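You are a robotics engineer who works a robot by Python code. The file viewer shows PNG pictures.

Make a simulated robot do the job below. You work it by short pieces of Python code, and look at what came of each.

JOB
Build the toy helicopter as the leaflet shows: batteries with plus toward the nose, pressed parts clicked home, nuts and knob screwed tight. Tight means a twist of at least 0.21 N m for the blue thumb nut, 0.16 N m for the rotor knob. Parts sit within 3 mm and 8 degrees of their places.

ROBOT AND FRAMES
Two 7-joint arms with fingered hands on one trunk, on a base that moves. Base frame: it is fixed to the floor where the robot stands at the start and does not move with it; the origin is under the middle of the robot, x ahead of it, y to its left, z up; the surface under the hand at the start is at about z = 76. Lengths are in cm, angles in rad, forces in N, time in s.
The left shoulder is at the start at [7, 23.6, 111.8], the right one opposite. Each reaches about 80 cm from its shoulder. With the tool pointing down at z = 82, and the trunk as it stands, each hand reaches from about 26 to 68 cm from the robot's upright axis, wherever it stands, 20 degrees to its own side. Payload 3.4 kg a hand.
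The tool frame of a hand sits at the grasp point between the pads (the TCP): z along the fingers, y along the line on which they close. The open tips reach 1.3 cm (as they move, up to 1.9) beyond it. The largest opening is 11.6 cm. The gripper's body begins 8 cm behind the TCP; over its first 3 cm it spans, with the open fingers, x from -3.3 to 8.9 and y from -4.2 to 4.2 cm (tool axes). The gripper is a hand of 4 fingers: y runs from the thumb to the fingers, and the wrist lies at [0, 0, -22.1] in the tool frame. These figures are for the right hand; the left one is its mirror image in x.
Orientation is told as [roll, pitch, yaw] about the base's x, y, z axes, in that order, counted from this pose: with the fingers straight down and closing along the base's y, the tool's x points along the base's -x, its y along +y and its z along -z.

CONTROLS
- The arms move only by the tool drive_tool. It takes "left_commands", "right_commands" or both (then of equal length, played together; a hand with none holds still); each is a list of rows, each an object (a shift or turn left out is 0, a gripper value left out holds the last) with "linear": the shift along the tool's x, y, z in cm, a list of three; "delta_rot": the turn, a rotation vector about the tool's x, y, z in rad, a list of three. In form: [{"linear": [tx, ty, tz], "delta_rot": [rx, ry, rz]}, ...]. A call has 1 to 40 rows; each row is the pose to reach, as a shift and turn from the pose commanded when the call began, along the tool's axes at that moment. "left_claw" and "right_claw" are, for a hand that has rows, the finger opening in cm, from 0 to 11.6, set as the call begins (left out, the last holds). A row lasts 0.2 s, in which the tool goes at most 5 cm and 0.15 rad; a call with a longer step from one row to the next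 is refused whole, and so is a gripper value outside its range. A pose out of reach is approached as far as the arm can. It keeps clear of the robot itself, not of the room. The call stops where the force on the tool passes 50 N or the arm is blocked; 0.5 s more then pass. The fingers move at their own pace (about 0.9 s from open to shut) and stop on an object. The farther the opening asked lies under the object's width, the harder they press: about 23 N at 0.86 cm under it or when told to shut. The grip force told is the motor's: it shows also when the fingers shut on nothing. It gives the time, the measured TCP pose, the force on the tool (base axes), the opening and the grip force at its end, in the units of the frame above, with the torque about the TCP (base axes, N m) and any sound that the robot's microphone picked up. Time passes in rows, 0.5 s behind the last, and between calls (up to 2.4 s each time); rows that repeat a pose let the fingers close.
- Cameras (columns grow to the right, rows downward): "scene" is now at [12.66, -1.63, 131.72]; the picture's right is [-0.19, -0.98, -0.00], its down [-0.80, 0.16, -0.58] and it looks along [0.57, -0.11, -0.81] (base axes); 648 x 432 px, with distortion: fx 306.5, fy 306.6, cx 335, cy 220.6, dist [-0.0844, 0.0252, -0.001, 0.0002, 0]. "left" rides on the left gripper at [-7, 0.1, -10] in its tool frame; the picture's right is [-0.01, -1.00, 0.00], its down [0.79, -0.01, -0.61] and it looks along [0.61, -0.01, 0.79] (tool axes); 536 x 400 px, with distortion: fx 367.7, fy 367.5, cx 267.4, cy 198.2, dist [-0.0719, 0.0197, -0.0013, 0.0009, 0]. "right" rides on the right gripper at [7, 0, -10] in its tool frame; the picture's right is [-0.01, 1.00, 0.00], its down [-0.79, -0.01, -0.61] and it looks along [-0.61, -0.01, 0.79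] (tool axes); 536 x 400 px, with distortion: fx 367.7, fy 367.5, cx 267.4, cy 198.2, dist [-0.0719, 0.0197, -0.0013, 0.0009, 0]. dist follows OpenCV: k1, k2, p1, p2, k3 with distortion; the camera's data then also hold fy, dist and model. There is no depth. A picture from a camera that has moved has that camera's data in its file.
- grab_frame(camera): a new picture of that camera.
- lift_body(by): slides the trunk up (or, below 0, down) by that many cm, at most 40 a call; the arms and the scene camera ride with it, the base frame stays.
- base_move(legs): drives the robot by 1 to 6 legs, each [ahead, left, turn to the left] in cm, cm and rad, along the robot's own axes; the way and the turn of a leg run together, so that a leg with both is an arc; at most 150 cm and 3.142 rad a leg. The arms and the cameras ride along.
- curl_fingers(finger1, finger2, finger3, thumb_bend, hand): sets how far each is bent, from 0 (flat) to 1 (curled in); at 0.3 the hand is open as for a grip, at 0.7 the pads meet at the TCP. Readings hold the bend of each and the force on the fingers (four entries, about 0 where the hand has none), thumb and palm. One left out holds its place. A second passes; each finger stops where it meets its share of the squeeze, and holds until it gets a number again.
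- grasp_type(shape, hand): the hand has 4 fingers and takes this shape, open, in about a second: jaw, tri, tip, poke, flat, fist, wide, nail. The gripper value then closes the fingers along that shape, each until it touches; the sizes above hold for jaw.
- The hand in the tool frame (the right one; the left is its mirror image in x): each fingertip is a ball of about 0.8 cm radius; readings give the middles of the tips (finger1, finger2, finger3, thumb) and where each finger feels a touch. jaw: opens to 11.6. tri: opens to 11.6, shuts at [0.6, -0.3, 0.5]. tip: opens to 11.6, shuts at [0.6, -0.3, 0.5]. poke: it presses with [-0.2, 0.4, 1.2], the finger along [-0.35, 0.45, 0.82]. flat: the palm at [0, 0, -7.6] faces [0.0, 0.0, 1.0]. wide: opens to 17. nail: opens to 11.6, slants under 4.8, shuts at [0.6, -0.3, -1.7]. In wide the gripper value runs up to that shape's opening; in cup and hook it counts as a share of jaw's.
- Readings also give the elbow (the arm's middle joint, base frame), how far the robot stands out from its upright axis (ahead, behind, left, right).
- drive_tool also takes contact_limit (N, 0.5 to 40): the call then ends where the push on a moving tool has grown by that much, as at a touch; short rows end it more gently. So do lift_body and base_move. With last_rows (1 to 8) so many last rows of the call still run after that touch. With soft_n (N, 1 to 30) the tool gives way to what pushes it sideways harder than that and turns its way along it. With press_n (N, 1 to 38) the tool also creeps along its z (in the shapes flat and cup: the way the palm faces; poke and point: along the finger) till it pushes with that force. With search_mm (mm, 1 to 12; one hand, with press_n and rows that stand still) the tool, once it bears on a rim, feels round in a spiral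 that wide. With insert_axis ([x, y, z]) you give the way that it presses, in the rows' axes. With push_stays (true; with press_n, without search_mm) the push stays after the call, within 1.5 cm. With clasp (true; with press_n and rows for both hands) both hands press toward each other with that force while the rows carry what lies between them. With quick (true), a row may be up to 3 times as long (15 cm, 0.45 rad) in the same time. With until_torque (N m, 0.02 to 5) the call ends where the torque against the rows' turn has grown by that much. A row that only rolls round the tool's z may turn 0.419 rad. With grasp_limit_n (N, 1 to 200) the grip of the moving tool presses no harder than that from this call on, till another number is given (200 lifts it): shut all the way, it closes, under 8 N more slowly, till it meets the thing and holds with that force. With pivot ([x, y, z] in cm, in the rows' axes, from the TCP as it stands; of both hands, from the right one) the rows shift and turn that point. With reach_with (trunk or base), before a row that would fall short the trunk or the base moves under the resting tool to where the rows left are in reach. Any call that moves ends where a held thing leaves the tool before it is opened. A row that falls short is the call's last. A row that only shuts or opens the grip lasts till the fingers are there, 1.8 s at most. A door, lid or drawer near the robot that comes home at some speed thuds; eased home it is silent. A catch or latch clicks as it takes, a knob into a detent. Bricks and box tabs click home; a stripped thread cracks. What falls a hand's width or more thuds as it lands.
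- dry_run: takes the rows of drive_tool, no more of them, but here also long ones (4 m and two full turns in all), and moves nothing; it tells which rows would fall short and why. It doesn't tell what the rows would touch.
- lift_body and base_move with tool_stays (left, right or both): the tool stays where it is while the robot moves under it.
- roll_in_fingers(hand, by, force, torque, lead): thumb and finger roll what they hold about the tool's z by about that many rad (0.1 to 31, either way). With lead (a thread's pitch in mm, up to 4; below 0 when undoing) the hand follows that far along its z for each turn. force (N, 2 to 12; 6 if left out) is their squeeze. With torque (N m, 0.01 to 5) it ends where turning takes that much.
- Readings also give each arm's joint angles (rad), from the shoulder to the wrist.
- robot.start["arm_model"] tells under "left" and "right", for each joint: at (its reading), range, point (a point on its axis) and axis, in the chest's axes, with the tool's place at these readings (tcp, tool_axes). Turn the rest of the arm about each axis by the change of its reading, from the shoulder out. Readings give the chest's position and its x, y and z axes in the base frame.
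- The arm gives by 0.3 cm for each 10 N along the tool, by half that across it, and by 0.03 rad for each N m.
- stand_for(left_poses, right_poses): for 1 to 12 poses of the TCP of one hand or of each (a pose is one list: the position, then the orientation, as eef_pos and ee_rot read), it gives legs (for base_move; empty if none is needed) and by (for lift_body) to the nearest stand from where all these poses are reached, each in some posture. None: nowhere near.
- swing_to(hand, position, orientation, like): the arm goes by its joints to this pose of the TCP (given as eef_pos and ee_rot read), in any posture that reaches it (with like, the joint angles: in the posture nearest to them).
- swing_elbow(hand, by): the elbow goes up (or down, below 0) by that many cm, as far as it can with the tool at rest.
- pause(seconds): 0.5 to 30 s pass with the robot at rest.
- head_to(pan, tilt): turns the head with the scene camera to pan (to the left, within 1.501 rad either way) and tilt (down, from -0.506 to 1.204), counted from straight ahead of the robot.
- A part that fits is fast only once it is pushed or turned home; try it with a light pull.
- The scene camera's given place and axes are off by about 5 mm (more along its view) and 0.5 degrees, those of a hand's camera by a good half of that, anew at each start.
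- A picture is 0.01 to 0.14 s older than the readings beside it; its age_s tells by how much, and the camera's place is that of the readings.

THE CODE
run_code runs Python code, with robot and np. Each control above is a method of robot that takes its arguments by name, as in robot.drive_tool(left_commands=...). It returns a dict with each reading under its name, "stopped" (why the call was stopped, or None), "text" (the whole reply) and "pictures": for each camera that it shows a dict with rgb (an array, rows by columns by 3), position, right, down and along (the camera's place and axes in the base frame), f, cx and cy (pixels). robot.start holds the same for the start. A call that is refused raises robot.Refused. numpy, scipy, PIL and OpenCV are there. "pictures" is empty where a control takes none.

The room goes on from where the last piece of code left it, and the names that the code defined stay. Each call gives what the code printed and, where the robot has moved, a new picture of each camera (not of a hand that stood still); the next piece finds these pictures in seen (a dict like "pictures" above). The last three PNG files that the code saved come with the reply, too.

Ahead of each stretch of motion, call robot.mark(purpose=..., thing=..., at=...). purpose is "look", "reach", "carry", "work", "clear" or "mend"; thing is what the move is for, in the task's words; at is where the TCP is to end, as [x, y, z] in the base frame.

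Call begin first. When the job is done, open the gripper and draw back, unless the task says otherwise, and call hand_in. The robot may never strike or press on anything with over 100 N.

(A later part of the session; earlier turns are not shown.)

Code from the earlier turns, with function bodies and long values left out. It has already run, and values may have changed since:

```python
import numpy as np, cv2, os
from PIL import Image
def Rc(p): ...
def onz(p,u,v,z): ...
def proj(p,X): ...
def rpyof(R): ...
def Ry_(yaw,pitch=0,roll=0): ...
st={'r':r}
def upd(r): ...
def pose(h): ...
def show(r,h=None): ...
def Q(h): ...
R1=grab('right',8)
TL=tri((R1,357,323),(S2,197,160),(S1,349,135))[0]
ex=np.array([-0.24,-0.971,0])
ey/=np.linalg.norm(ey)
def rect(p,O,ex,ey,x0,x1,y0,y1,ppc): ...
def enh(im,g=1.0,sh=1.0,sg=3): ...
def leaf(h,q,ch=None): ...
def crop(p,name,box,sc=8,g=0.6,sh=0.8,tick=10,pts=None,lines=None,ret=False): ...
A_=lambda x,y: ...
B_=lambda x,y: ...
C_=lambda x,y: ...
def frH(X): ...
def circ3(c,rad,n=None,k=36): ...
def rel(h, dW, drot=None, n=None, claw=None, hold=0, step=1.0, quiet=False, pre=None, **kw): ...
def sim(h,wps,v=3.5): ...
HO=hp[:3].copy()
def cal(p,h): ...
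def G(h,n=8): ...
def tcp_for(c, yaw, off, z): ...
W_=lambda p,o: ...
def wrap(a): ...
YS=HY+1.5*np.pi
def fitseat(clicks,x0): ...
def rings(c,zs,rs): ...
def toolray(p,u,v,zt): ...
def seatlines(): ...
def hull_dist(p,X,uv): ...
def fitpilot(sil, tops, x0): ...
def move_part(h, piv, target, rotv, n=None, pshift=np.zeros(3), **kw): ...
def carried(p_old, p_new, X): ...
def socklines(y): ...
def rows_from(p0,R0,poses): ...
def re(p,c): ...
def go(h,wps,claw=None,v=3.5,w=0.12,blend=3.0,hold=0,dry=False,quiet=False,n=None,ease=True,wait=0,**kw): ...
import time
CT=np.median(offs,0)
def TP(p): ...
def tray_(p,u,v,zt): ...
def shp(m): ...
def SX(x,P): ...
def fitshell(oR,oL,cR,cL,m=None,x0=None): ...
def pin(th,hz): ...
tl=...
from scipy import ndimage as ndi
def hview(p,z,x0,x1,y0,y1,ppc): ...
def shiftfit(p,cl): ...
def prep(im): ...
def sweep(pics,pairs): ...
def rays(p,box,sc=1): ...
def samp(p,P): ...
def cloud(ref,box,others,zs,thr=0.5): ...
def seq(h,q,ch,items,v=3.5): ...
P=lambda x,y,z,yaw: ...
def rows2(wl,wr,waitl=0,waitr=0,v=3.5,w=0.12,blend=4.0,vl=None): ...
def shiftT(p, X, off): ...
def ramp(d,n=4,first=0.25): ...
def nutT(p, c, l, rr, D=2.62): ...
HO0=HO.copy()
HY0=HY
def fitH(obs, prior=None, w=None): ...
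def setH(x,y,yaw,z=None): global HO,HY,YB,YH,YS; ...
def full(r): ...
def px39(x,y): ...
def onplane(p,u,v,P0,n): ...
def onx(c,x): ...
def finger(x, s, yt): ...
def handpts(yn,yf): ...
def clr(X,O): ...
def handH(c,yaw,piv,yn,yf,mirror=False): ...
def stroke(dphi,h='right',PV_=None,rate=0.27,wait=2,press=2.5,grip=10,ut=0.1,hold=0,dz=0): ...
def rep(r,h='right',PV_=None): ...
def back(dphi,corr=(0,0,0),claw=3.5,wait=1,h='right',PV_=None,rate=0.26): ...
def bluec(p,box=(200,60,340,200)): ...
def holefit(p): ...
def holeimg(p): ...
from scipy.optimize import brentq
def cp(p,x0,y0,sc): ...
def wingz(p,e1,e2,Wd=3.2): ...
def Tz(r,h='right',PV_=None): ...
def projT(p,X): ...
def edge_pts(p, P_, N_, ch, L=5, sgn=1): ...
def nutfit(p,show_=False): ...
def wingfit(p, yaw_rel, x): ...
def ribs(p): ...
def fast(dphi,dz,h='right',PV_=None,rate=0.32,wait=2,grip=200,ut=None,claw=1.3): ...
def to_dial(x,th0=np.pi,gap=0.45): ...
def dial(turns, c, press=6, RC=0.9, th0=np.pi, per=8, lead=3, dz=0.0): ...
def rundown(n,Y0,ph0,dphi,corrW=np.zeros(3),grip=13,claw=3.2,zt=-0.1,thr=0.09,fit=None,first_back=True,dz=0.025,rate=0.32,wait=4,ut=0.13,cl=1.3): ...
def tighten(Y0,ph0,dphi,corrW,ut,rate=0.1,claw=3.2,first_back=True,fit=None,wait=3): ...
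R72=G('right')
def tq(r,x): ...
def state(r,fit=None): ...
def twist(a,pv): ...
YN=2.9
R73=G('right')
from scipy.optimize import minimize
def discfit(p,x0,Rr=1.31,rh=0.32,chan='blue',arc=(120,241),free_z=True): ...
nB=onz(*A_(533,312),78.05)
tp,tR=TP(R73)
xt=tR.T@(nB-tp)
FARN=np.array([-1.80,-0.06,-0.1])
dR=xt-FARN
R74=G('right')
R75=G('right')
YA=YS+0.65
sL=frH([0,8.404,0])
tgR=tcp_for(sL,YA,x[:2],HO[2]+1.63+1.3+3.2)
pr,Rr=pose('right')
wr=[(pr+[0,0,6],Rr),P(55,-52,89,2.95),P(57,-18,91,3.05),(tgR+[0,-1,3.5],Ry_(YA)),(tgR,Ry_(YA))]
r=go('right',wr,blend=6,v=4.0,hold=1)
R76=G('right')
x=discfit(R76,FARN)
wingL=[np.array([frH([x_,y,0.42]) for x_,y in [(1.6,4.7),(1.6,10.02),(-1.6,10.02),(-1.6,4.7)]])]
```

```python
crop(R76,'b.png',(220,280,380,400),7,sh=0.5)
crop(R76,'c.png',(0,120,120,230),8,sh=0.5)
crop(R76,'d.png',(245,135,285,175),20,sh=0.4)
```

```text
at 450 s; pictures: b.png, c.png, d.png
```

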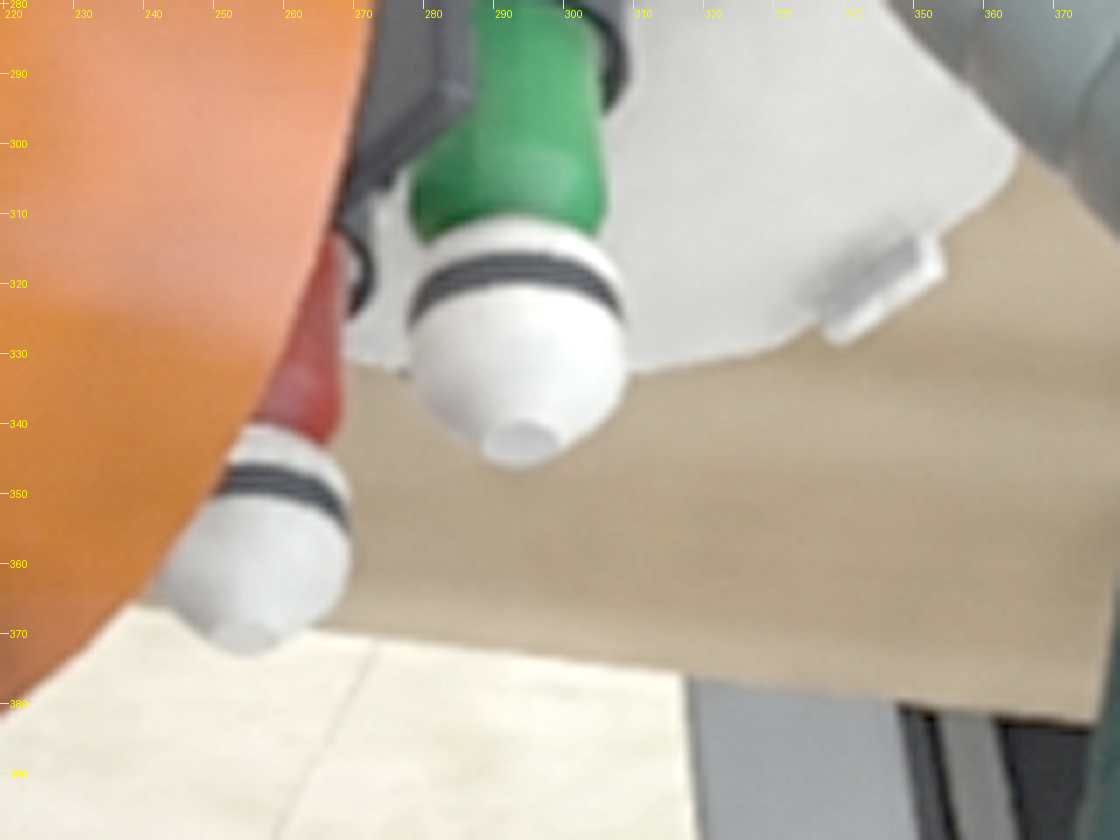

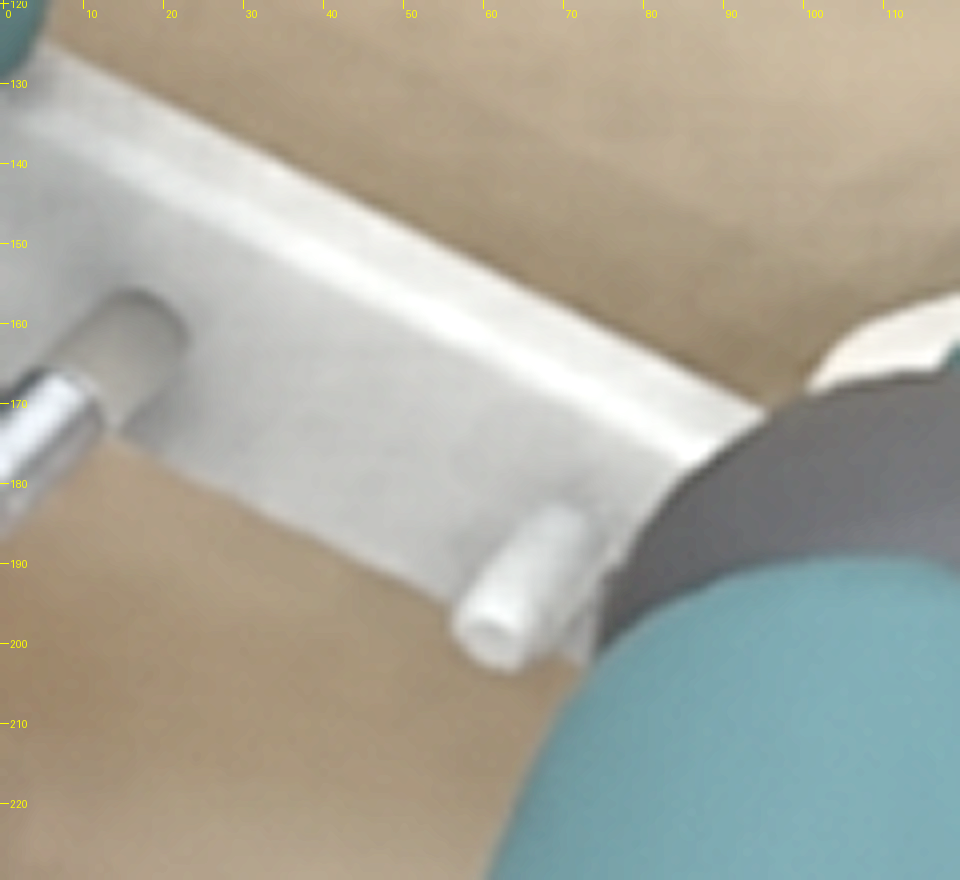

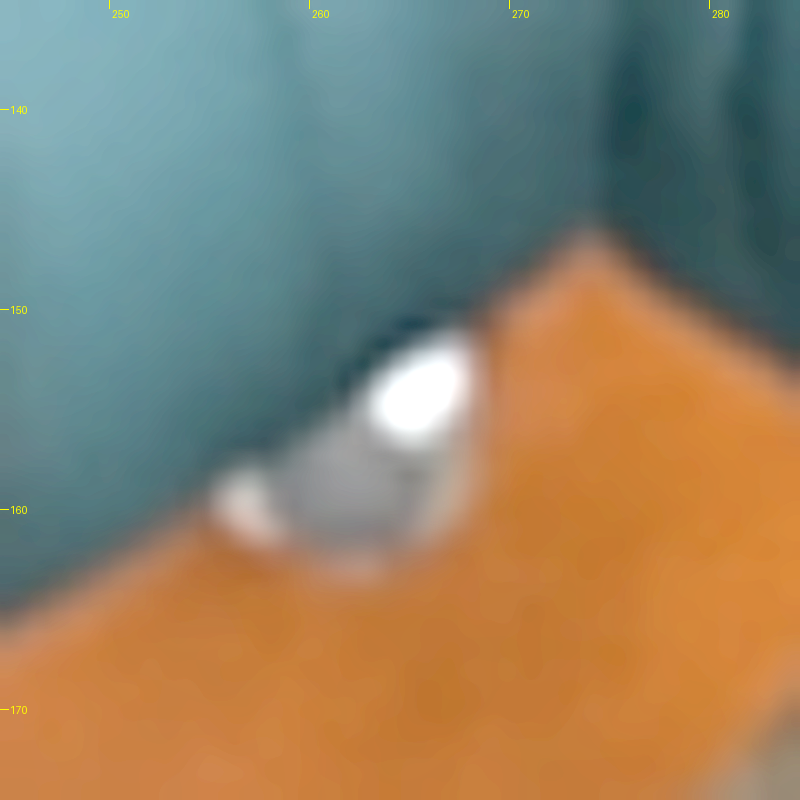

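```python
cs=(R76,262.0,158.8)
xH=fitH([('studL_top',cs),([6.79,1.85,5.25],B_(521,441)),([6.79,-1.85,5.25],B_(245,636)),('pin_top',C_(492,629)),([-9.774,0,0],C_(135,335)),('tabN',B_(888,303))])
tp,tR=TP(R76);st_=onz(*cs,HO0[2]+xH[3]+1.63);x=np.array([-1.78,-0.165,-0.22]);nc=tp+tR@x
print(st_,nc,st_-nc,rpyof(tR))
```

```text
H [44.982  6.655 -2.192  0.083] [-0.6 -1.4 -0.   0.3  0.2  0.4  0.5  0.7  0.8 -0.3 -1.   0.5  0.8]
[51.744  1.738 81.097] [51.551  1.5   85.683] [ 0.193  0.239 -4.586] [ 0.001  0.003 -3.129]
at 450 s; pictures: none, as the robot has not moved
```

```python
d=st_-nc;setH(xH[0],xH[1],xH[2])
p0,R0=pose('right')
rows=[dict(linear=list(map(float,R0.T@np.array([d[0],d[1],-h_])))) for h_ in (0.5,1.0,1.5,2.0,2.5,2.9,3.2,3.4,3.6,3.8)]
r=upd(robot.drive_tool(right_commands=rows,contact_limit=3));show(r);print(r.get('right_touch'),r['right_finger forces'])
R77=G('right');x=discfit(R77,FARN);tp2,tR2=TP(R77);print(x,tp2+tR2@x,tp2-tp)
crop(R77,'a.png',(190,140,350,290),6,sh=0.5)
```

```text
left pos [52.73, 17.44, 79.84] rot [-0.004, 0.004, 0.99] F [-0.7, -0.9, 1.0] T [0.04, -0.05, -0.14] w 2.2 gf 23.0
right pos [53.56, 1.65, 81.67] rot [0.0, 0.002, -3.129] F [1.4, -0.3, 0.5] T [0.01, 0.06, -0.01] w 0.52 gf 10.4
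  t 452.8 stopped: None ["right joints allow a turn about the tool's z of: [2.967, -2.967]"]
[None, [-1.84, 1.22, 0.43], [-1.92, -1.48, 0.36], None] [0.0, 9.3, 8.8, 0.0, 0.0, 0.0]
[-1.836 -0.135 -0.143] [51.663  1.717 81.828] [ 0.167  0.247 -3.778]
at 453 s; pictures: scene, right, a.png
```

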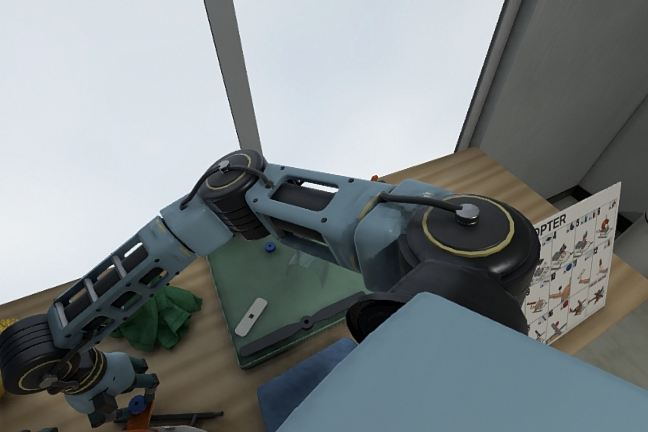

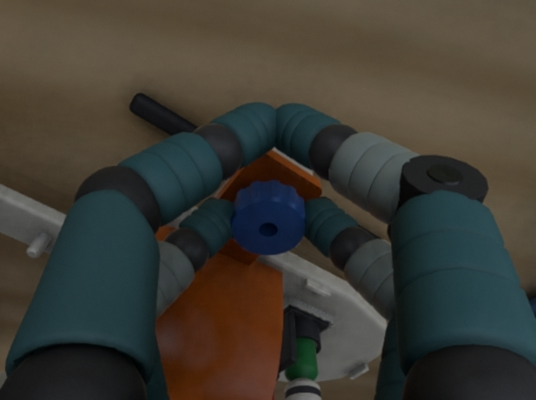

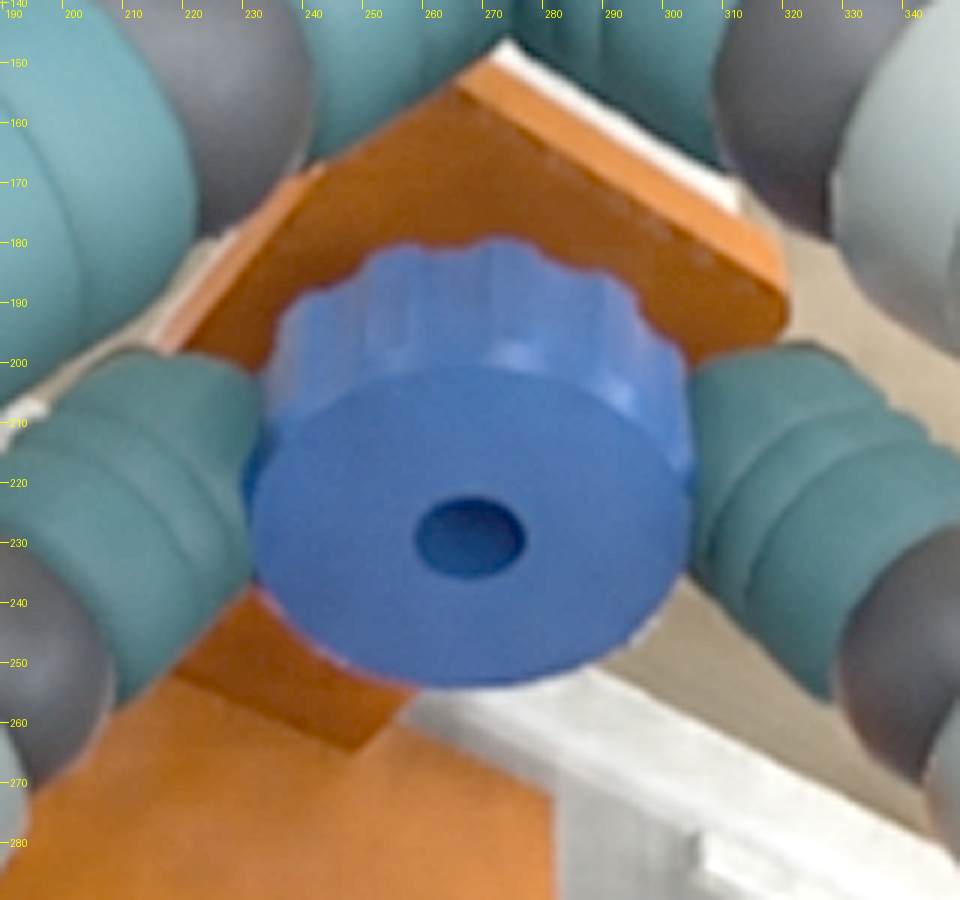

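```python
PV=np.array([-1.85,-0.1,0.5])
robot.mark(purpose='work',thing='second blue thumb nut (left wing)',at=list(map(float,pose('right')[0]-[0,0,0.3])))
r=stroke(1.33,rate=0.148,wait=4,press=6,grip=16,ut=0.15);rep(r);print(r.get('right_touch'))
R78=G('right');x=discfit(R78,FARN);tp2,tR2=TP(R78);print(x,tp2+tR2@x)
crop(R78,'a.png',(190,140,350,290),6,sh=0.5)
```

```text
t 456.0 piv [51.74  1.67 81.17] yaw 1.82 F [ 1.3 -0.3  5.3] Tz 0.063 ff [0.1, 15.5, 17.0, 0.1, 0.0, 0.0] stop None []
[None, [-1.8, 1.18, 0.44], [-1.86, -1.36, 0.39], None]
[-1.95  -0.2   -0.138] [51.732  1.77  81.883]
at 456 s; pictures: scene, right, a.png
```

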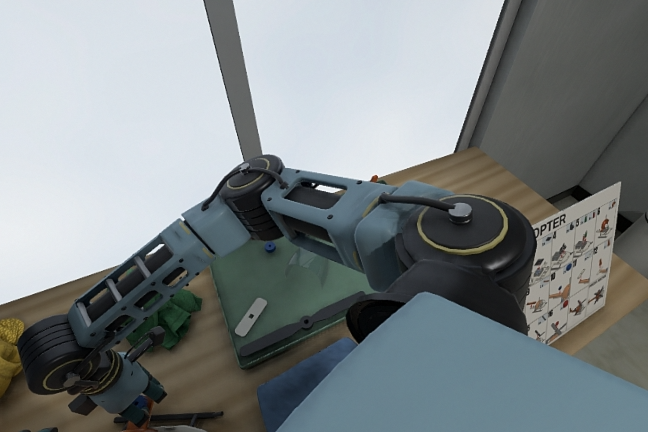

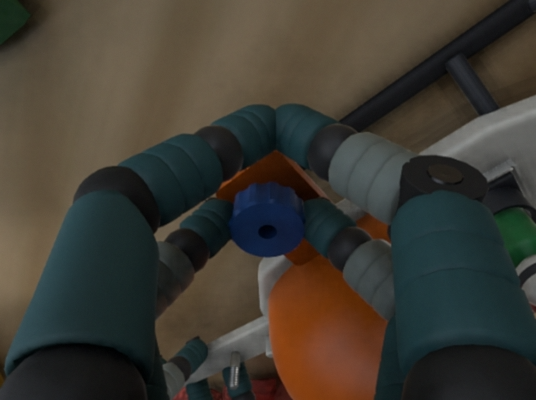

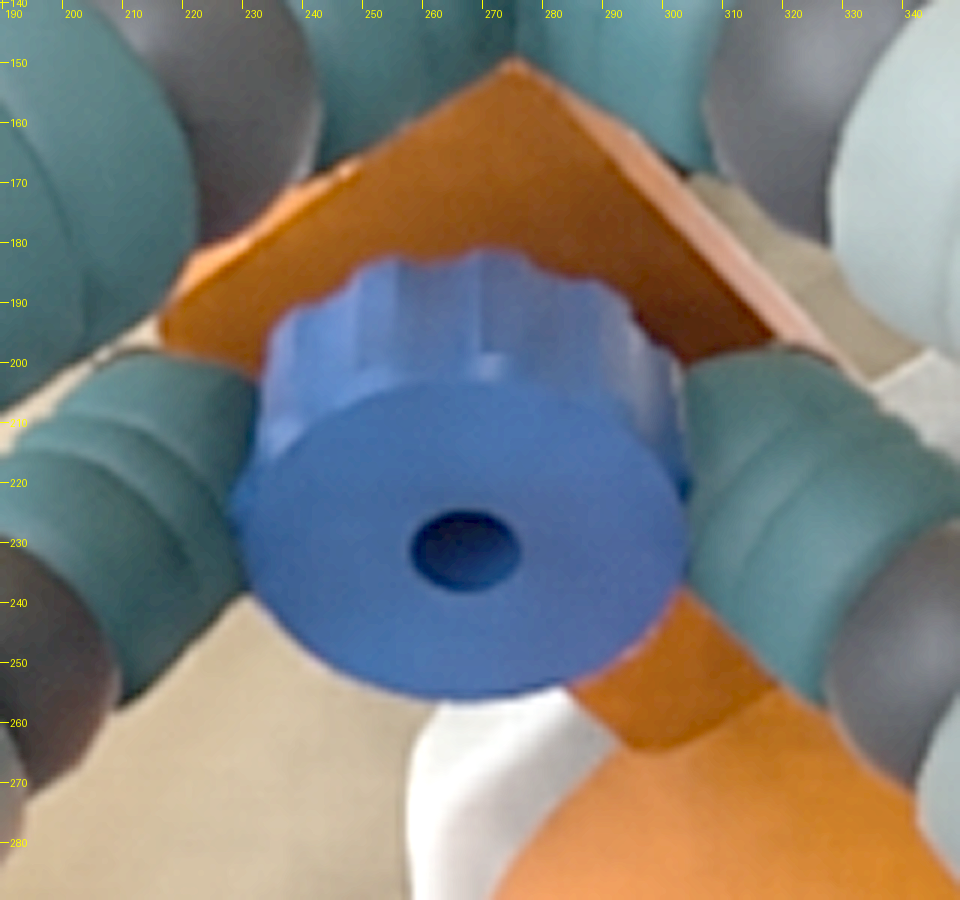

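```python
def ribs(p,x=None):
    x=nutfit(p) if x is None else x;t=np.radians(np.arange(-45,45.1,0.5));im=p['rgb'].astype(float);bl=im[...,2]-im[...,0]
    hc=projT(p,x+[0,0,1.1]);uv=projT(p,x+[0,0,1.1]+1.34*np.c_[np.cos(t),np.sin(t),0*t]);n=uv-hc;n/=np.linalg.norm(n,axis=1)[:,None]
    E=edge_pts(p,uv,n,bl,L=4,sgn=-1);rr=((E-uv)*n).sum(1);rr=rr-np.polyval(np.polyfit(t,rr,2),t)
    return round(float(-np.angle((rr*np.exp(-12j*t)).sum())/12),3),12
class Trk:
    def __init__(s,x0,**k): s.x0=np.array(x0,float);s.z=x0[2];s.k=k
    def __call__(s,p,upd_=True):
        x=discfit(p,[s.x0[0],s.x0[1],s.z],**s.k);s.raw=x
        if upd_: s.z=0.6*s.z+0.4*x[2]
        return tray_(p,*projT(p,x),s.z)
def rundown(n,Y0,ph0,dphi,trk,corrW=np.zeros(3),grip=13,claw=3.2,zt=-0.15,thr=0.1,first_back=True,dz=0.028,rate=0.32,wait=4,ut=0.13,cl=1.3,rib=True):
    for i in range(n):
        if first_back or i:
            p_,R_=pose('right');ph=(rpyof(R_)[2]-Y0-ph0)%(-2*np.pi)
            r=back(-ph,corr=R_.T@corrW,claw=claw,rate=rate)
        p=G('right',2);x=trk(p);raw=trk.raw;tp,tR=TP(p);e=x-[PV[0],PV[1],zt];e[2]=np.clip(e[2]*0.3,-0.08,0.08)
        corrW=tR@e*0.7 if np.linalg.norm(e)>0.08 else np.zeros(3)
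        a0=ribs(p,raw)[0] if rib else 0
        r=fast(dphi,dz,grip=grip,rate=rate,wait=wait,ut=ut,claw=cl);tz=Tz(r);t_=r.get('right_touch')
        p2=G('right',2);x2=trk(p2)
        lag=round(((a0-ribs(p2,trk.raw)[0])+0.1)%(np.pi/6)-0.1,2) if rib else None
        print('t %.0f open'%r['time_s'],x.round(2),'shut',x2.round(2),'top %.2f %.2f'%((tp+tR@raw)[2],(TP(p2)[0]+TP(p2)[1]@trk.raw)[2]),'| lag',lag,'Tz %.3f'%tz,'F',r['right_force'],'ff',max(r['right_finger forces']),'touch',[(t[0],t[2]) for t in t_ if t] if t_ else None,r['stopped'] or '',[l for l in r['text'].split('\n') if 'heard' in l])
        if tz>thr or r['stopped'] or (t_ and max(t[2] for t in t_ if t)>0.8):break
    return r,corrW
PV=np.array([-1.85,-0.08,0.5]);trk=Trk([-1.85,-0.1,-0.2])
tp,tR=TP(R78);cw=tR@np.array([-0.05,-0.1,-0.1])
r,cw=rundown(6,YS,0.8,1.52,trk,cw)
R79=G('right');crop(R79,'a.png',(190,140,350,290),6,sh=0.5)
```

```text
t 462 open [-1.95 -0.03 -0.3 ] shut [-1.97 -0.08 -0.37] top 81.99 81.77 | lag -0.0 Tz 0.016 F [2.3, -1.8, -1.6] ff 10.6 touch [(-1.95, 0.37), (-1.78, 0.35)]  []
t 468 open [-1.87 -0.11 -0.38] shut [-1.89 -0.16 -0.38] top 81.95 81.90 | lag -0.02 Tz 0.010 F [1.8, -0.7, -0.9] ff 9.8 touch [(-1.9, 0.4), (-1.76, 0.46)]  []
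t 474 open [-1.82 -0.06 -0.39] shut [-1.77 -0.16 -0.31] top 81.81 81.67 | lag 0.0 Tz 0.033 F [0.7, 0.0, 2.4] ff 4.8 touch [(-1.99, 0.65), (-1.78, 0.57)]  []
t 479 open [-1.85 -0.03 -0.34] shut [-1.86 -0.14 -0.35] top 81.78 81.76 | lag -0.05 Tz 0.012 F [2.8, 0.4, 2.1] ff 13.5 touch [(-2.05, 0.4), (-1.74, 0.57)]  []
t 488 open [-1.82 -0.06 -0.4 ] shut [-1.87 -0.13 -0.38] top 81.91 81.80 | lag -0.06 Tz 0.048 F [2.5, -2.1, 1.6] ff 13.6 touch [(-1.91, 0.46), (-1.75, 0.48)]  []
t 498 open [-1.86 -0.03 -0.35] shut [-1.85 -0.12 -0.39] top 81.73 81.78 | lag -0.06 Tz -0.008 F [0.0, 0.6, -1.5] ff 11.6 touch [(-1.92, 0.4), (-1.79, 0.44)]  []
at 498 s; pictures: scene, right, a.png
```

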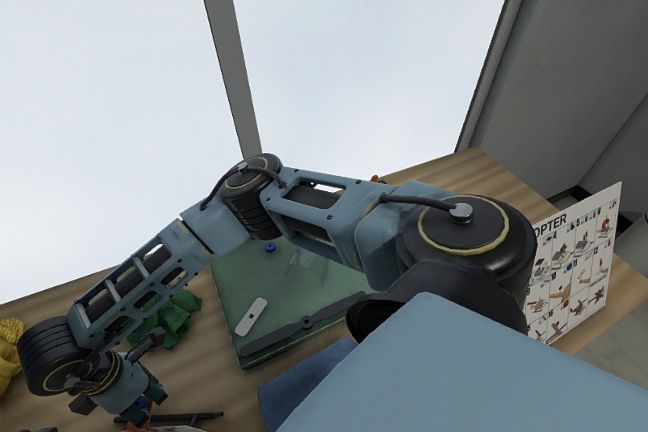

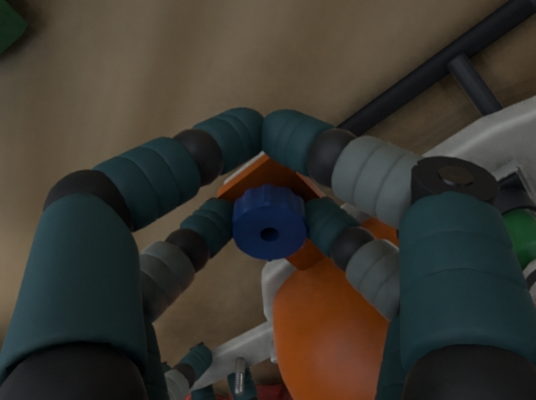

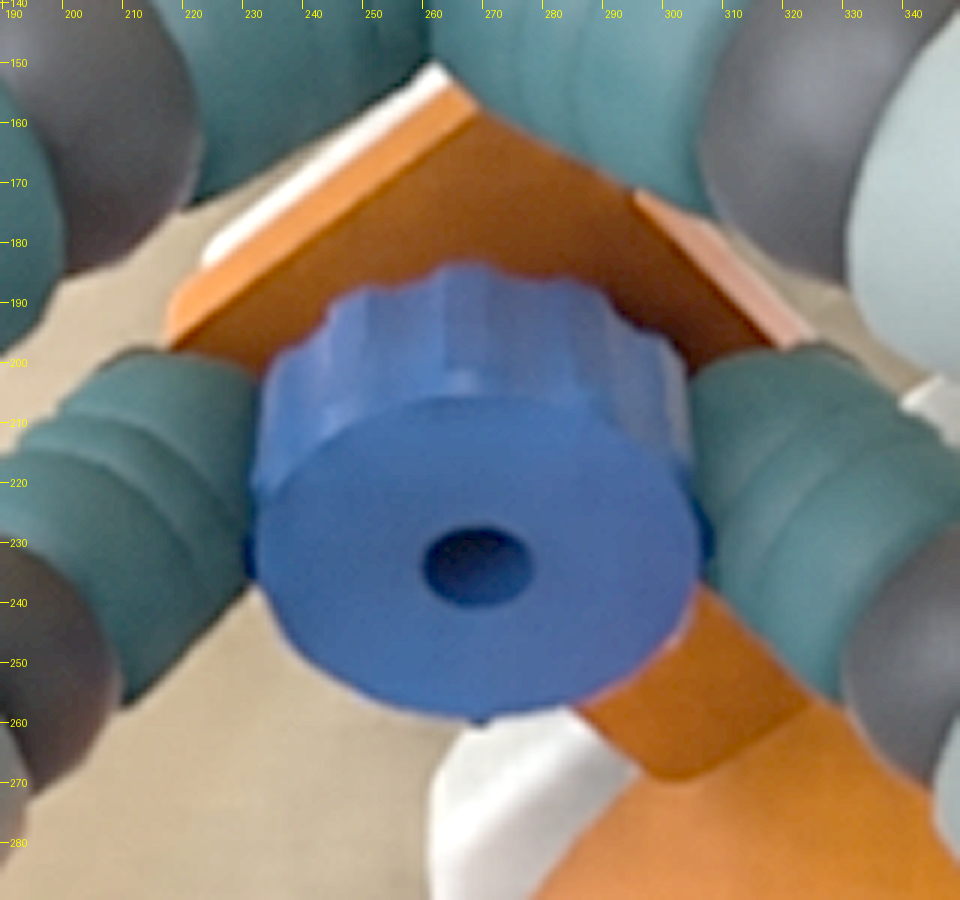

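```python
def projTf(p):
    tp,tR=TP(p);Rm=tR.T@Rc(p);o=tR.T@(p['position']-tp);k1,k2,p1,p2,_=p['dist']
    def f(X):
        c=(X-o)@Rm;x=c[...,0]/c[...,2];y=c[...,1]/c[...,2];r2=x*x+y*y;g=1+k1*r2+k2*r2*r2
        return np.stack([(x*g+2*p1*x*y+p2*(r2+2*x*x))*p['f']+p['cx'],(y*g+p1*(r2+2*y*y)+2*p2*x*y)*p['fy']+p['cy']],-1)
    return f
def discfit(p,x0,Rr=1.31,rh=0.32,chan='blue',arc=(120,241),span=0.6):
    im=p['rgb'].astype(np.float32);f={'blue':im[...,2]-im[...,0],'red':im[...,0]-im[...,1],'yellow':im[...,0]-im[...,2]}[chan];x=np.array(x0,float);pj=projTf(p)
    t=np.linspace(0,2*np.pi,40,endpoint=False);C=np.c_[np.cos(t),np.sin(t),0*t]
    S=lambda uv:ndi.map_coordinates(f,[uv[...,1],uv[...,0]],order=1)
    for sp,stp in ((span,0.06),(0.06,0.01)):
        g=np.arange(-sp,sp+1e-6,stp);Gd=np.stack(np.meshgrid(g,g,[0.]),-1).reshape(-1,1,3)+x
        x=Gd[np.argmax((S(pj(Gd+rh*1.14*C))-S(pj(Gd+rh*0.86*C))).mean(1)),0]
    hc=pj(x);t2=np.radians(np.arange(*arc,4));C2=np.c_[np.cos(t2),np.sin(t2),0*t2];rs=np.arange(Rr-0.2,Rr+0.25,0.01)
    v=S(pj(x+rs[None,:,None]*C2[:,None,:]));d=-np.gradient(ndi.gaussian_filter1d(v,2,axis=1),axis=1);re=np.percentile(rs[d[:,3:-3].argmax(1)+3],25)
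    cam=CT;return cam+(x-cam)*Rr/re
t0=time.time();print(discfit(R79,[-1.85,-0.1,-0.3]),discfit(R72,[1.9,0,-0.1]),discfit(R74,FARN),time.time()-t0)
def rundown(n,Y0,ph0,dphi,trk,corrW=np.zeros(3),grip=13,claw=3.2,zt=-0.15,thr=0.1,first_back=True,dz=0.028,rate=0.32,wait=4,ut=0.13,cl=1.3):
    for i in range(n):
        if first_back or i:
            p_,R_=pose('right');ph=(rpyof(R_)[2]-Y0-ph0)%(-2*np.pi)
            r=back(-ph,corr=R_.T@corrW,claw=claw,rate=rate)
            p=cal(r['pictures']['right'],'right') if r['pictures'] and 'right' in r['pictures'] else G('right',1)
        else: p=G('right',1)
        x=trk(p);raw=trk.raw;tp,tR=TP(p);e=x-[PV[0],PV[1],zt];e[2]=np.clip(e[2]*0.3,-0.08,0.08)
        corrW=tR@e*0.7 if np.linalg.norm(e)>0.08 else np.zeros(3)
        r=fast(dphi,dz,grip=grip,rate=rate,wait=wait,ut=ut,claw=cl);tz=Tz(r);t_=r.get('right_touch')
        print('t %.0f open'%r['time_s'],x.round(2),'top %.2f'%((tp+tR@raw)[2]),'Tz %.3f'%tz,'F',r['right_force'],'ff',max(r['right_finger forces']),'touch',[(t[0],t[2]) for t in t_ if t] if t_ else None,r['stopped'] or '',[l for l in r['text'].split('\n') if 'heard' in l])
        if tz>thr or r['stopped'] or (t_ and max(t[2] for t in t_ if t)>0.8):break
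    return r,corrW
r,cw=rundown(10,YS,0.8,1.52,trk,cw,dz=0.02)
R80=G('right');crop(R80,'a.png',(190,140,350,290),6,sh=0.5)
```

```text
[-1.862 -0.12  -0.374] [ 1.921 -0.08  -0.023] [-1.755  0.038 -0.25 ] 0.038701534271240234
t 504 open [-1.83 -0.1  -0.36] top 81.92 Tz 0.049 F [1.1, -0.3, -0.5] ff 11.3 touch [(-2.01, 0.43), (-1.81, 0.47)]  []
t 513 open [-1.81 -0.12 -0.36] top 81.80 Tz 0.022 F [0.3, 2.0, -0.7] ff 10.9 touch [(-1.98, 0.52), (-1.8, 0.47)]  []
t 523 open [-1.75 -0.06 -0.3 ] top 81.81 Tz 0.023 F [3.0, -0.4, -1.6] ff 12.2 touch [(-1.97, 0.36), (-1.82, 0.4)]  []
t 532 open [-1.78 -0.12 -0.3 ] top 81.75 Tz 0.012 F [0.8, -0.6, -0.4] ff 11.1 touch [(-1.95, 0.4), (-1.81, 0.36)]  []
t 542 open [-1.87 -0.1  -0.28] top 81.75 Tz 0.051 F [0.4, -2.0, -1.0] ff 11.7 touch [(-2.01, 0.35), (-1.8, 0.47)]  []
t 551 open [-1.83 -0.08 -0.22] top 81.71 Tz 0.041 F [-0.5, -2.8, -1.9] ff 12.4 touch [(-2.02, 0.35), (-1.82, 0.42)]  []
t 561 open [-1.88 -0.07 -0.23] top 81.72 Tz 0.044 F [2.1, -1.3, -1.1] ff 12.2 touch [(-2.04, 0.44), (-1.87, 0.52)]  []
t 571 open [-1.95  0.02 -0.23] top 81.63 Tz 0.021 F [1.0, -2.0, 0.6] ff 14.0 touch [(-2.06, 0.6), (-1.69, 0.57)]  []
t 580 open [-1.85 -0.11 -0.23] top 81.50 Tz 0.064 F [0.5, -1.3, -0.8] ff 12.0 touch [(-2.03, 0.42), (-1.62, 0.48)]  []
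t 590 open [-1.74 -0.16 -0.23] top 81.60 Tz 0.110 F [-0.4, 2.2, 0.5] ff 11.9 touch [(-1.66, 0.39), (-1.89, 0.35)]  []
at 590 s; pictures: scene, a.png
```

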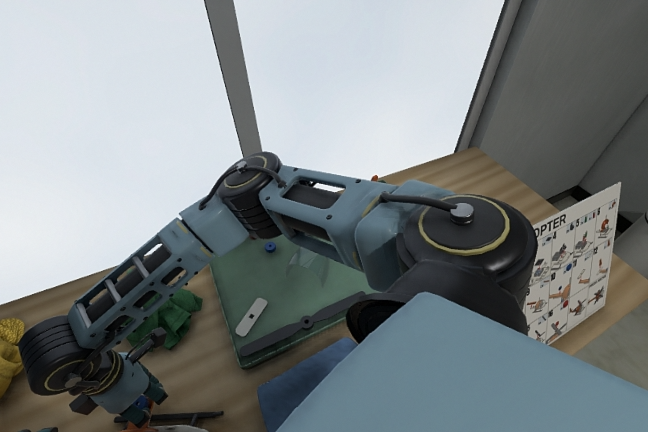

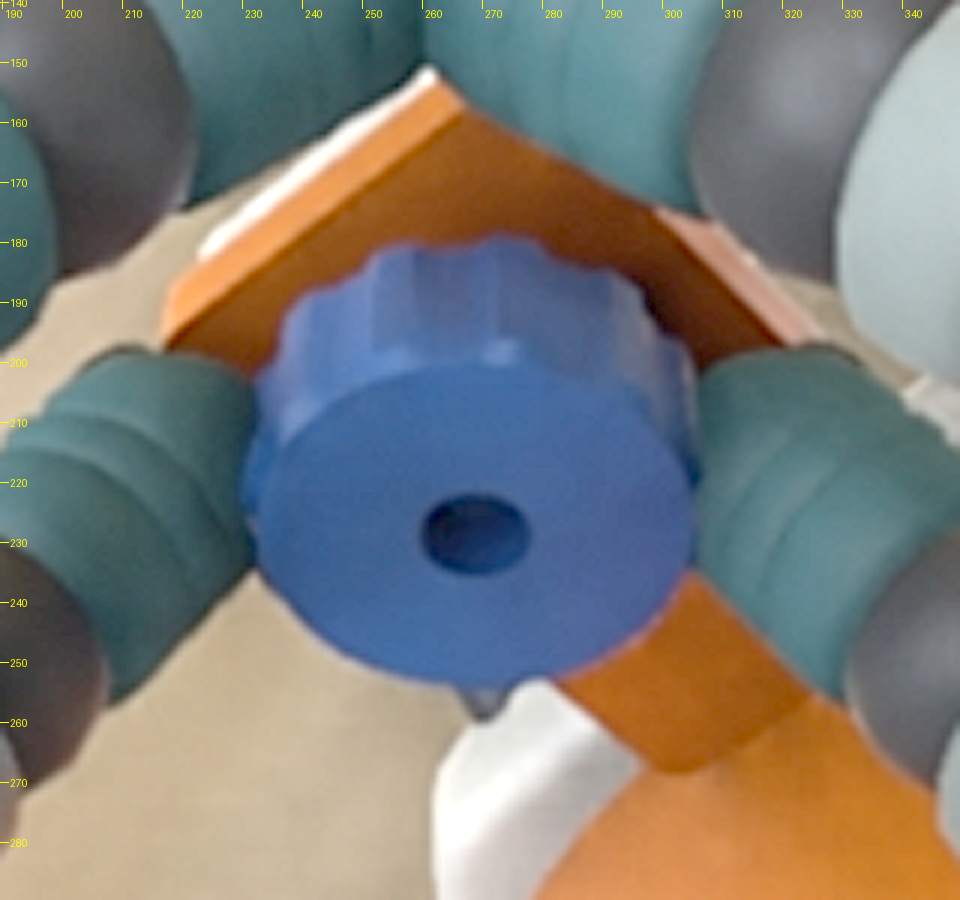

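```python
def state(r,trk):
    p=G('right',2);x=trk(p);t_=r.get('right_touch')
    print('t %.1f'%r['time_s'],'yaw %.3f'%rpyof(TP(p)[1])[2],'nut',x.round(2),'rib',ribs(p,trk.raw)[0] if trk.k.get('chan','blue')=='blue' else '','T %.3f'%tq(r,x),'F',r.get('right_mean force'),'ff',max(r['right_finger forces']),'touch',[t for t in t_ if t] if t_ else None,'L',r.get('left_mean force'),r['left_wrist_torque'][2],r['stopped'] or '',[l for l in r['text'].split('\n') if 'heard' in l]);return p,x
x=trk(R80);print(x);t0=st['r']['time_s']
ph=wrap(rpyof(pose('right')[1])[2]-YS)
r=back(-0.2-ph,corr=[x[0]+1.83,x[1]+0.08,0],claw=3.1,wait=2,rate=0.26);p,x=state(r,trk)
e=x-[-1.83,-0.08,0]
r=upd(robot.drive_tool(right_commands=[dict(linear=[float(e[0]),float(e[1]),0])]*6,right_claw=0,grasp_limit_n=200));p,x=state(r,trk)
for k in range(6):
    r=twist(0.06,x);p,x=state(r,trk)
    if tq(r,x)>0.255 or abs(x[0]+1.83)>0.3:break
R81=p
```

```text
[-1.757 -0.14  -0.204]
t 592.4 yaw 2.323 nut [-1.87 -0.17 -0.22] rib 0.18 T 0.017 F None ff 0.1 touch None L None -0.1  []
t 598.5 yaw 2.322 nut [-1.85 -0.04 -0.26] rib 0.181 T -0.055 F [-0.25, -0.1, -1.83] ff 19.6 touch [[-1.84, 1.28, 0.37], [-1.9, -1.31, 0.41]] L [-0.37, -0.03, -0.12] -0.08  []
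t 602.5 yaw 2.260 nut [-1.87 -0.05 -0.25] rib 0.12 T 0.107 F [0.02, 0.6, -1.21] ff 20.5 touch [[-1.94, 1.27, 0.44], [-1.84, -1.28, 0.37]] L [-0.6, -0.42, 0.2] -0.11  []
t 606.5 yaw 2.205 nut [-1.88 -0.05 -0.23] rib 0.088 T 0.147 F [-0.28, 1.08, -1.03] ff 21.1 touch [[-1.96, 1.32, 0.44], [-1.8, -1.38, 0.33]] L [-0.21, -0.38, -0.06] -0.08  []
t 610.5 yaw 2.144 nut [-1.86 -0.06 -0.25] rib 0.085 T 0.204 F [0.39, 0.81, -0.74] ff 21.3 touch [[-1.91, 1.21, 0.41], [-1.72, -1.4, 0.33]] L [-0.24, -0.62, 0.3] -0.1  []
t 614.5 yaw 2.087 nut [-1.9  -0.05 -0.22] rib 0.073 T 0.225 F [0.2, 0.15, -1.23] ff 21.0 touch [[-1.91, 1.27, 0.35], [-1.75, -1.25, 0.42]] L [1.08, -0.44, 0.09] -0.07  []
t 619.0 yaw 2.025 nut [-1.87 -0.04 -0.23] rib 0.046 T 0.200 F [1.54, -0.73, -1.11] ff 21.5 touch [[-1.83, 1.24, 0.4], [-1.83, -1.31, 0.34]] L [0.13, -0.45, -0.06] -0.12  []
t 623.0 yaw 1.965 nut [-1.9  -0.05 -0.2 ] rib 0.043 T 0.253 F [1.46, -0.41, -1.15] ff 21.9 touch [[-1.87, 1.31, 0.4], [-1.8, -1.28, 0.4]] L [-0.21, -0.13, 0.1] -0.11  []
at 625 s; pictures: scene, right
```

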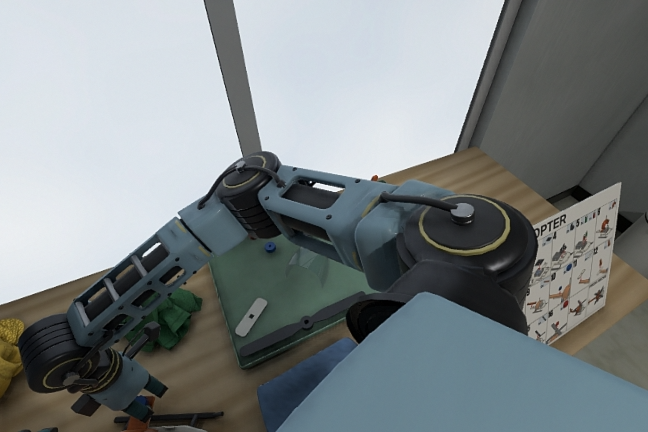

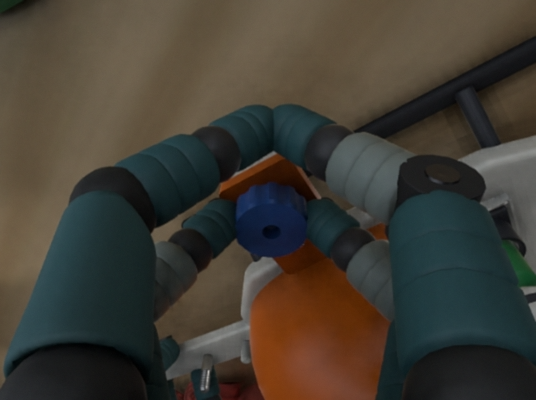

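```python
for k in range(3):
    r=twist(0.06,x);p,x=state(r,trk)
    if tq(r,x)>0.27 or abs(x[0]+1.83)>0.3:break
R82=p;crop(R82,'a.png',(130,100,400,400),4,sh=0.5,lines=[np.array([frH([x_,y,0.42]) for x_,y in [(1.6,4.7),(1.6,10.02),(-1.6,10.02),(-1.6,4.7)]])]+tl[:1])
```

```text
t 627.8 yaw 1.910 nut [-1.86 -0.04 -0.25] rib 0.027 T 0.271 F [0.7, -0.21, -1.06] ff 21.8 touch [[-1.96, 1.31, 0.38], [-1.76, -1.32, 0.4]] L [-0.22, -0.68, -0.26] -0.15  []
at 630 s; pictures: scene, right, a.png
```

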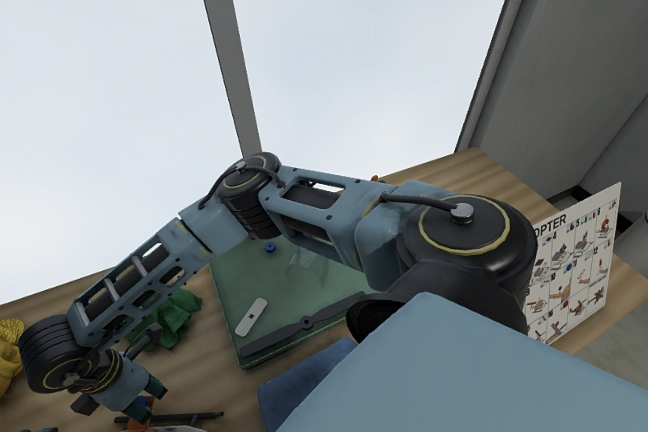

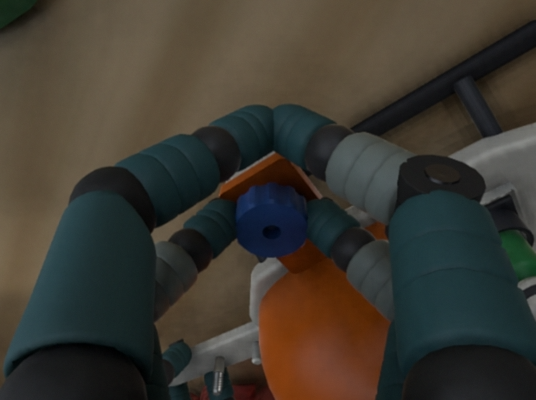

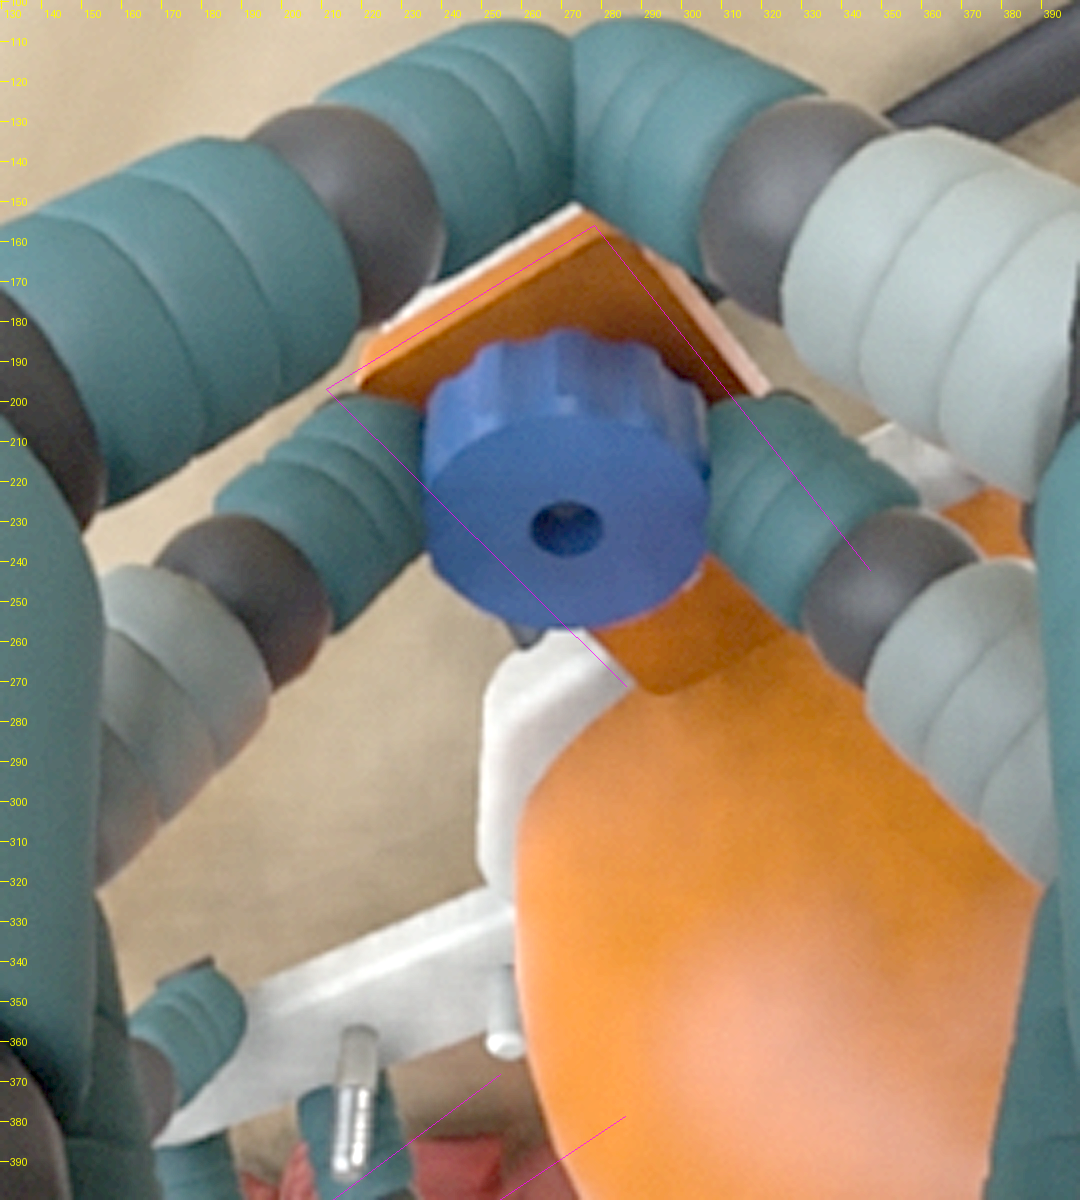

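```python
tp,tR=TP(R82);print(tp+tR@x)
xH=fitH([('studT_top',A_(349,1167)),('pin_top',A_(505,1045)),([0,8.404,2.1],A_(567,529)),(('y',10.02,0.42),A_(400,372)),(('y',10.02,0.42),A_(560,260)),(('x',1.6,0.42),A_(680,310))])
print(xH[:2]-HO0[:2],xH[2]-HY0)
print(pose('left')[0],rpyof(pose('left')[1]),r['left_fingertips'],r['left_touch'],r['left_finger forces'])
L31=G('left');crop(L31,'b.png',(60,0,480,400),2.4)
```

```text
[51.776  1.598 81.553]
H [44.838  6.742 -2.2   -0.057] [-0.3 -0.   0.8 -0.4  1.5  2.  -3.1  0.8  0.8 -0.6]
[-0.673 -3.332] -0.36053992068183716
[52.75 17.43 79.83] [-0.005  0.004  0.991] [[-1.9, 1.6, 0.42], [1.87, 1.68, 0.41], [1.81, -1.55, 0.43], [-1.91, -1.78, 0.36]] [[-1.8, 1.08, 0.43], [1.88, 1.28, 0.43], [1.78, -1.07, 0.43], [-1.84, -1.37, 0.47]] [20.7, 22.1, 20.8, 0.0, 22.4, 0.0]
at 636 s; pictures: b.png
```

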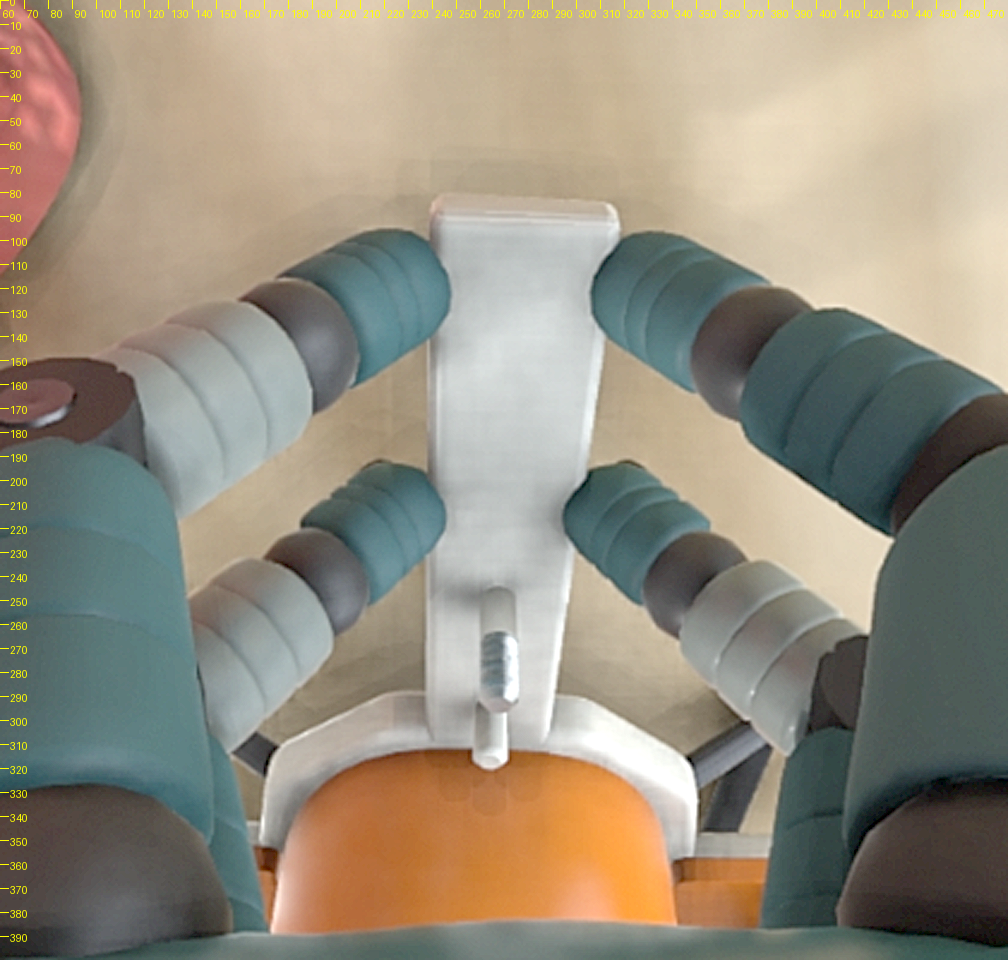

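```python
setH(xH[0],xH[1],xH[2])
cc=np.array([58.,-39,79]);ims=[]
for n,p in list(globals().items()):
    if isinstance(p,dict) and 'rgb' in p and 'position' in p and n[0] in 'RS':
        dd=(cc-p['position'])@p['along']
        if dd>5:
            uv=proj(p,cc)
            if 10<uv[0]<p['rgb'].shape[1]-10 and 10<uv[1]<p['rgb'].shape[0]-10 and dd/np.linalg.norm(cc-p['position'])>0.6: print(n,p['position'].round(0),uv.round(0),round(dd))
S22=G('scene',16)
crop(S22,'a.png',(265,225,350,305),12,sh=0.6)
Image.fromarray(enh(rect(R1,TL,ex,ey,0,21,9,21,64),0.9,0.8,3)).save('c.png')
```

```text
S0 [ 13.  -2. 132.] [451. 174.] 73
S1 [  9.  -7. 132.] [227. 205.] 74
R1 [  8. -44. 117.] [439. 268.] 56
S2 [  5. -10. 132.] [ 93. 274.] 61
S3 [  5. -11. 132.] [ 92. 274.] 61
R3 [ 56. -59. 119.] [446.  20.] 36
S4 [ 23. -18. 133.] [304. 243.] 67
R3b [ 56. -59. 119.] [447.  21.] 36
S4b [ 23. -18. 133.] [304. 243.] 67
R4 [ 35. -63. 105.] [428. 264.] 38
R5 [ 36. -63. 102.] [441. 281.] 35
R6 [ 38. -62. 106.] [440. 232.] 36
R3c [ 56. -59. 119.] [446.  22.] 36
R0c [ 26. -36. 118.] [249. 214.] 50
R12 [ 75. -47.  91.] [514. 273.] 19
R20 [ 66. -22.  94.] [248. 290.] 23
R21 [ 66. -22.  90.] [258. 351.] 20
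R28 [ 67. -16.  94.] [331. 334.] 27
R29 [ 67. -16.  90.] [342. 388.] 24
R1c [  8. -44. 117.] [439. 269.] 57
S20 [ 22. -18. 140.] [306. 261.] 73
S21 [ 22. -18. 140.] [306. 262.] 73
R48 [ 39. -51.  94.] [411. 307.] 24
at 649 s; pictures: a.png, c.png
```

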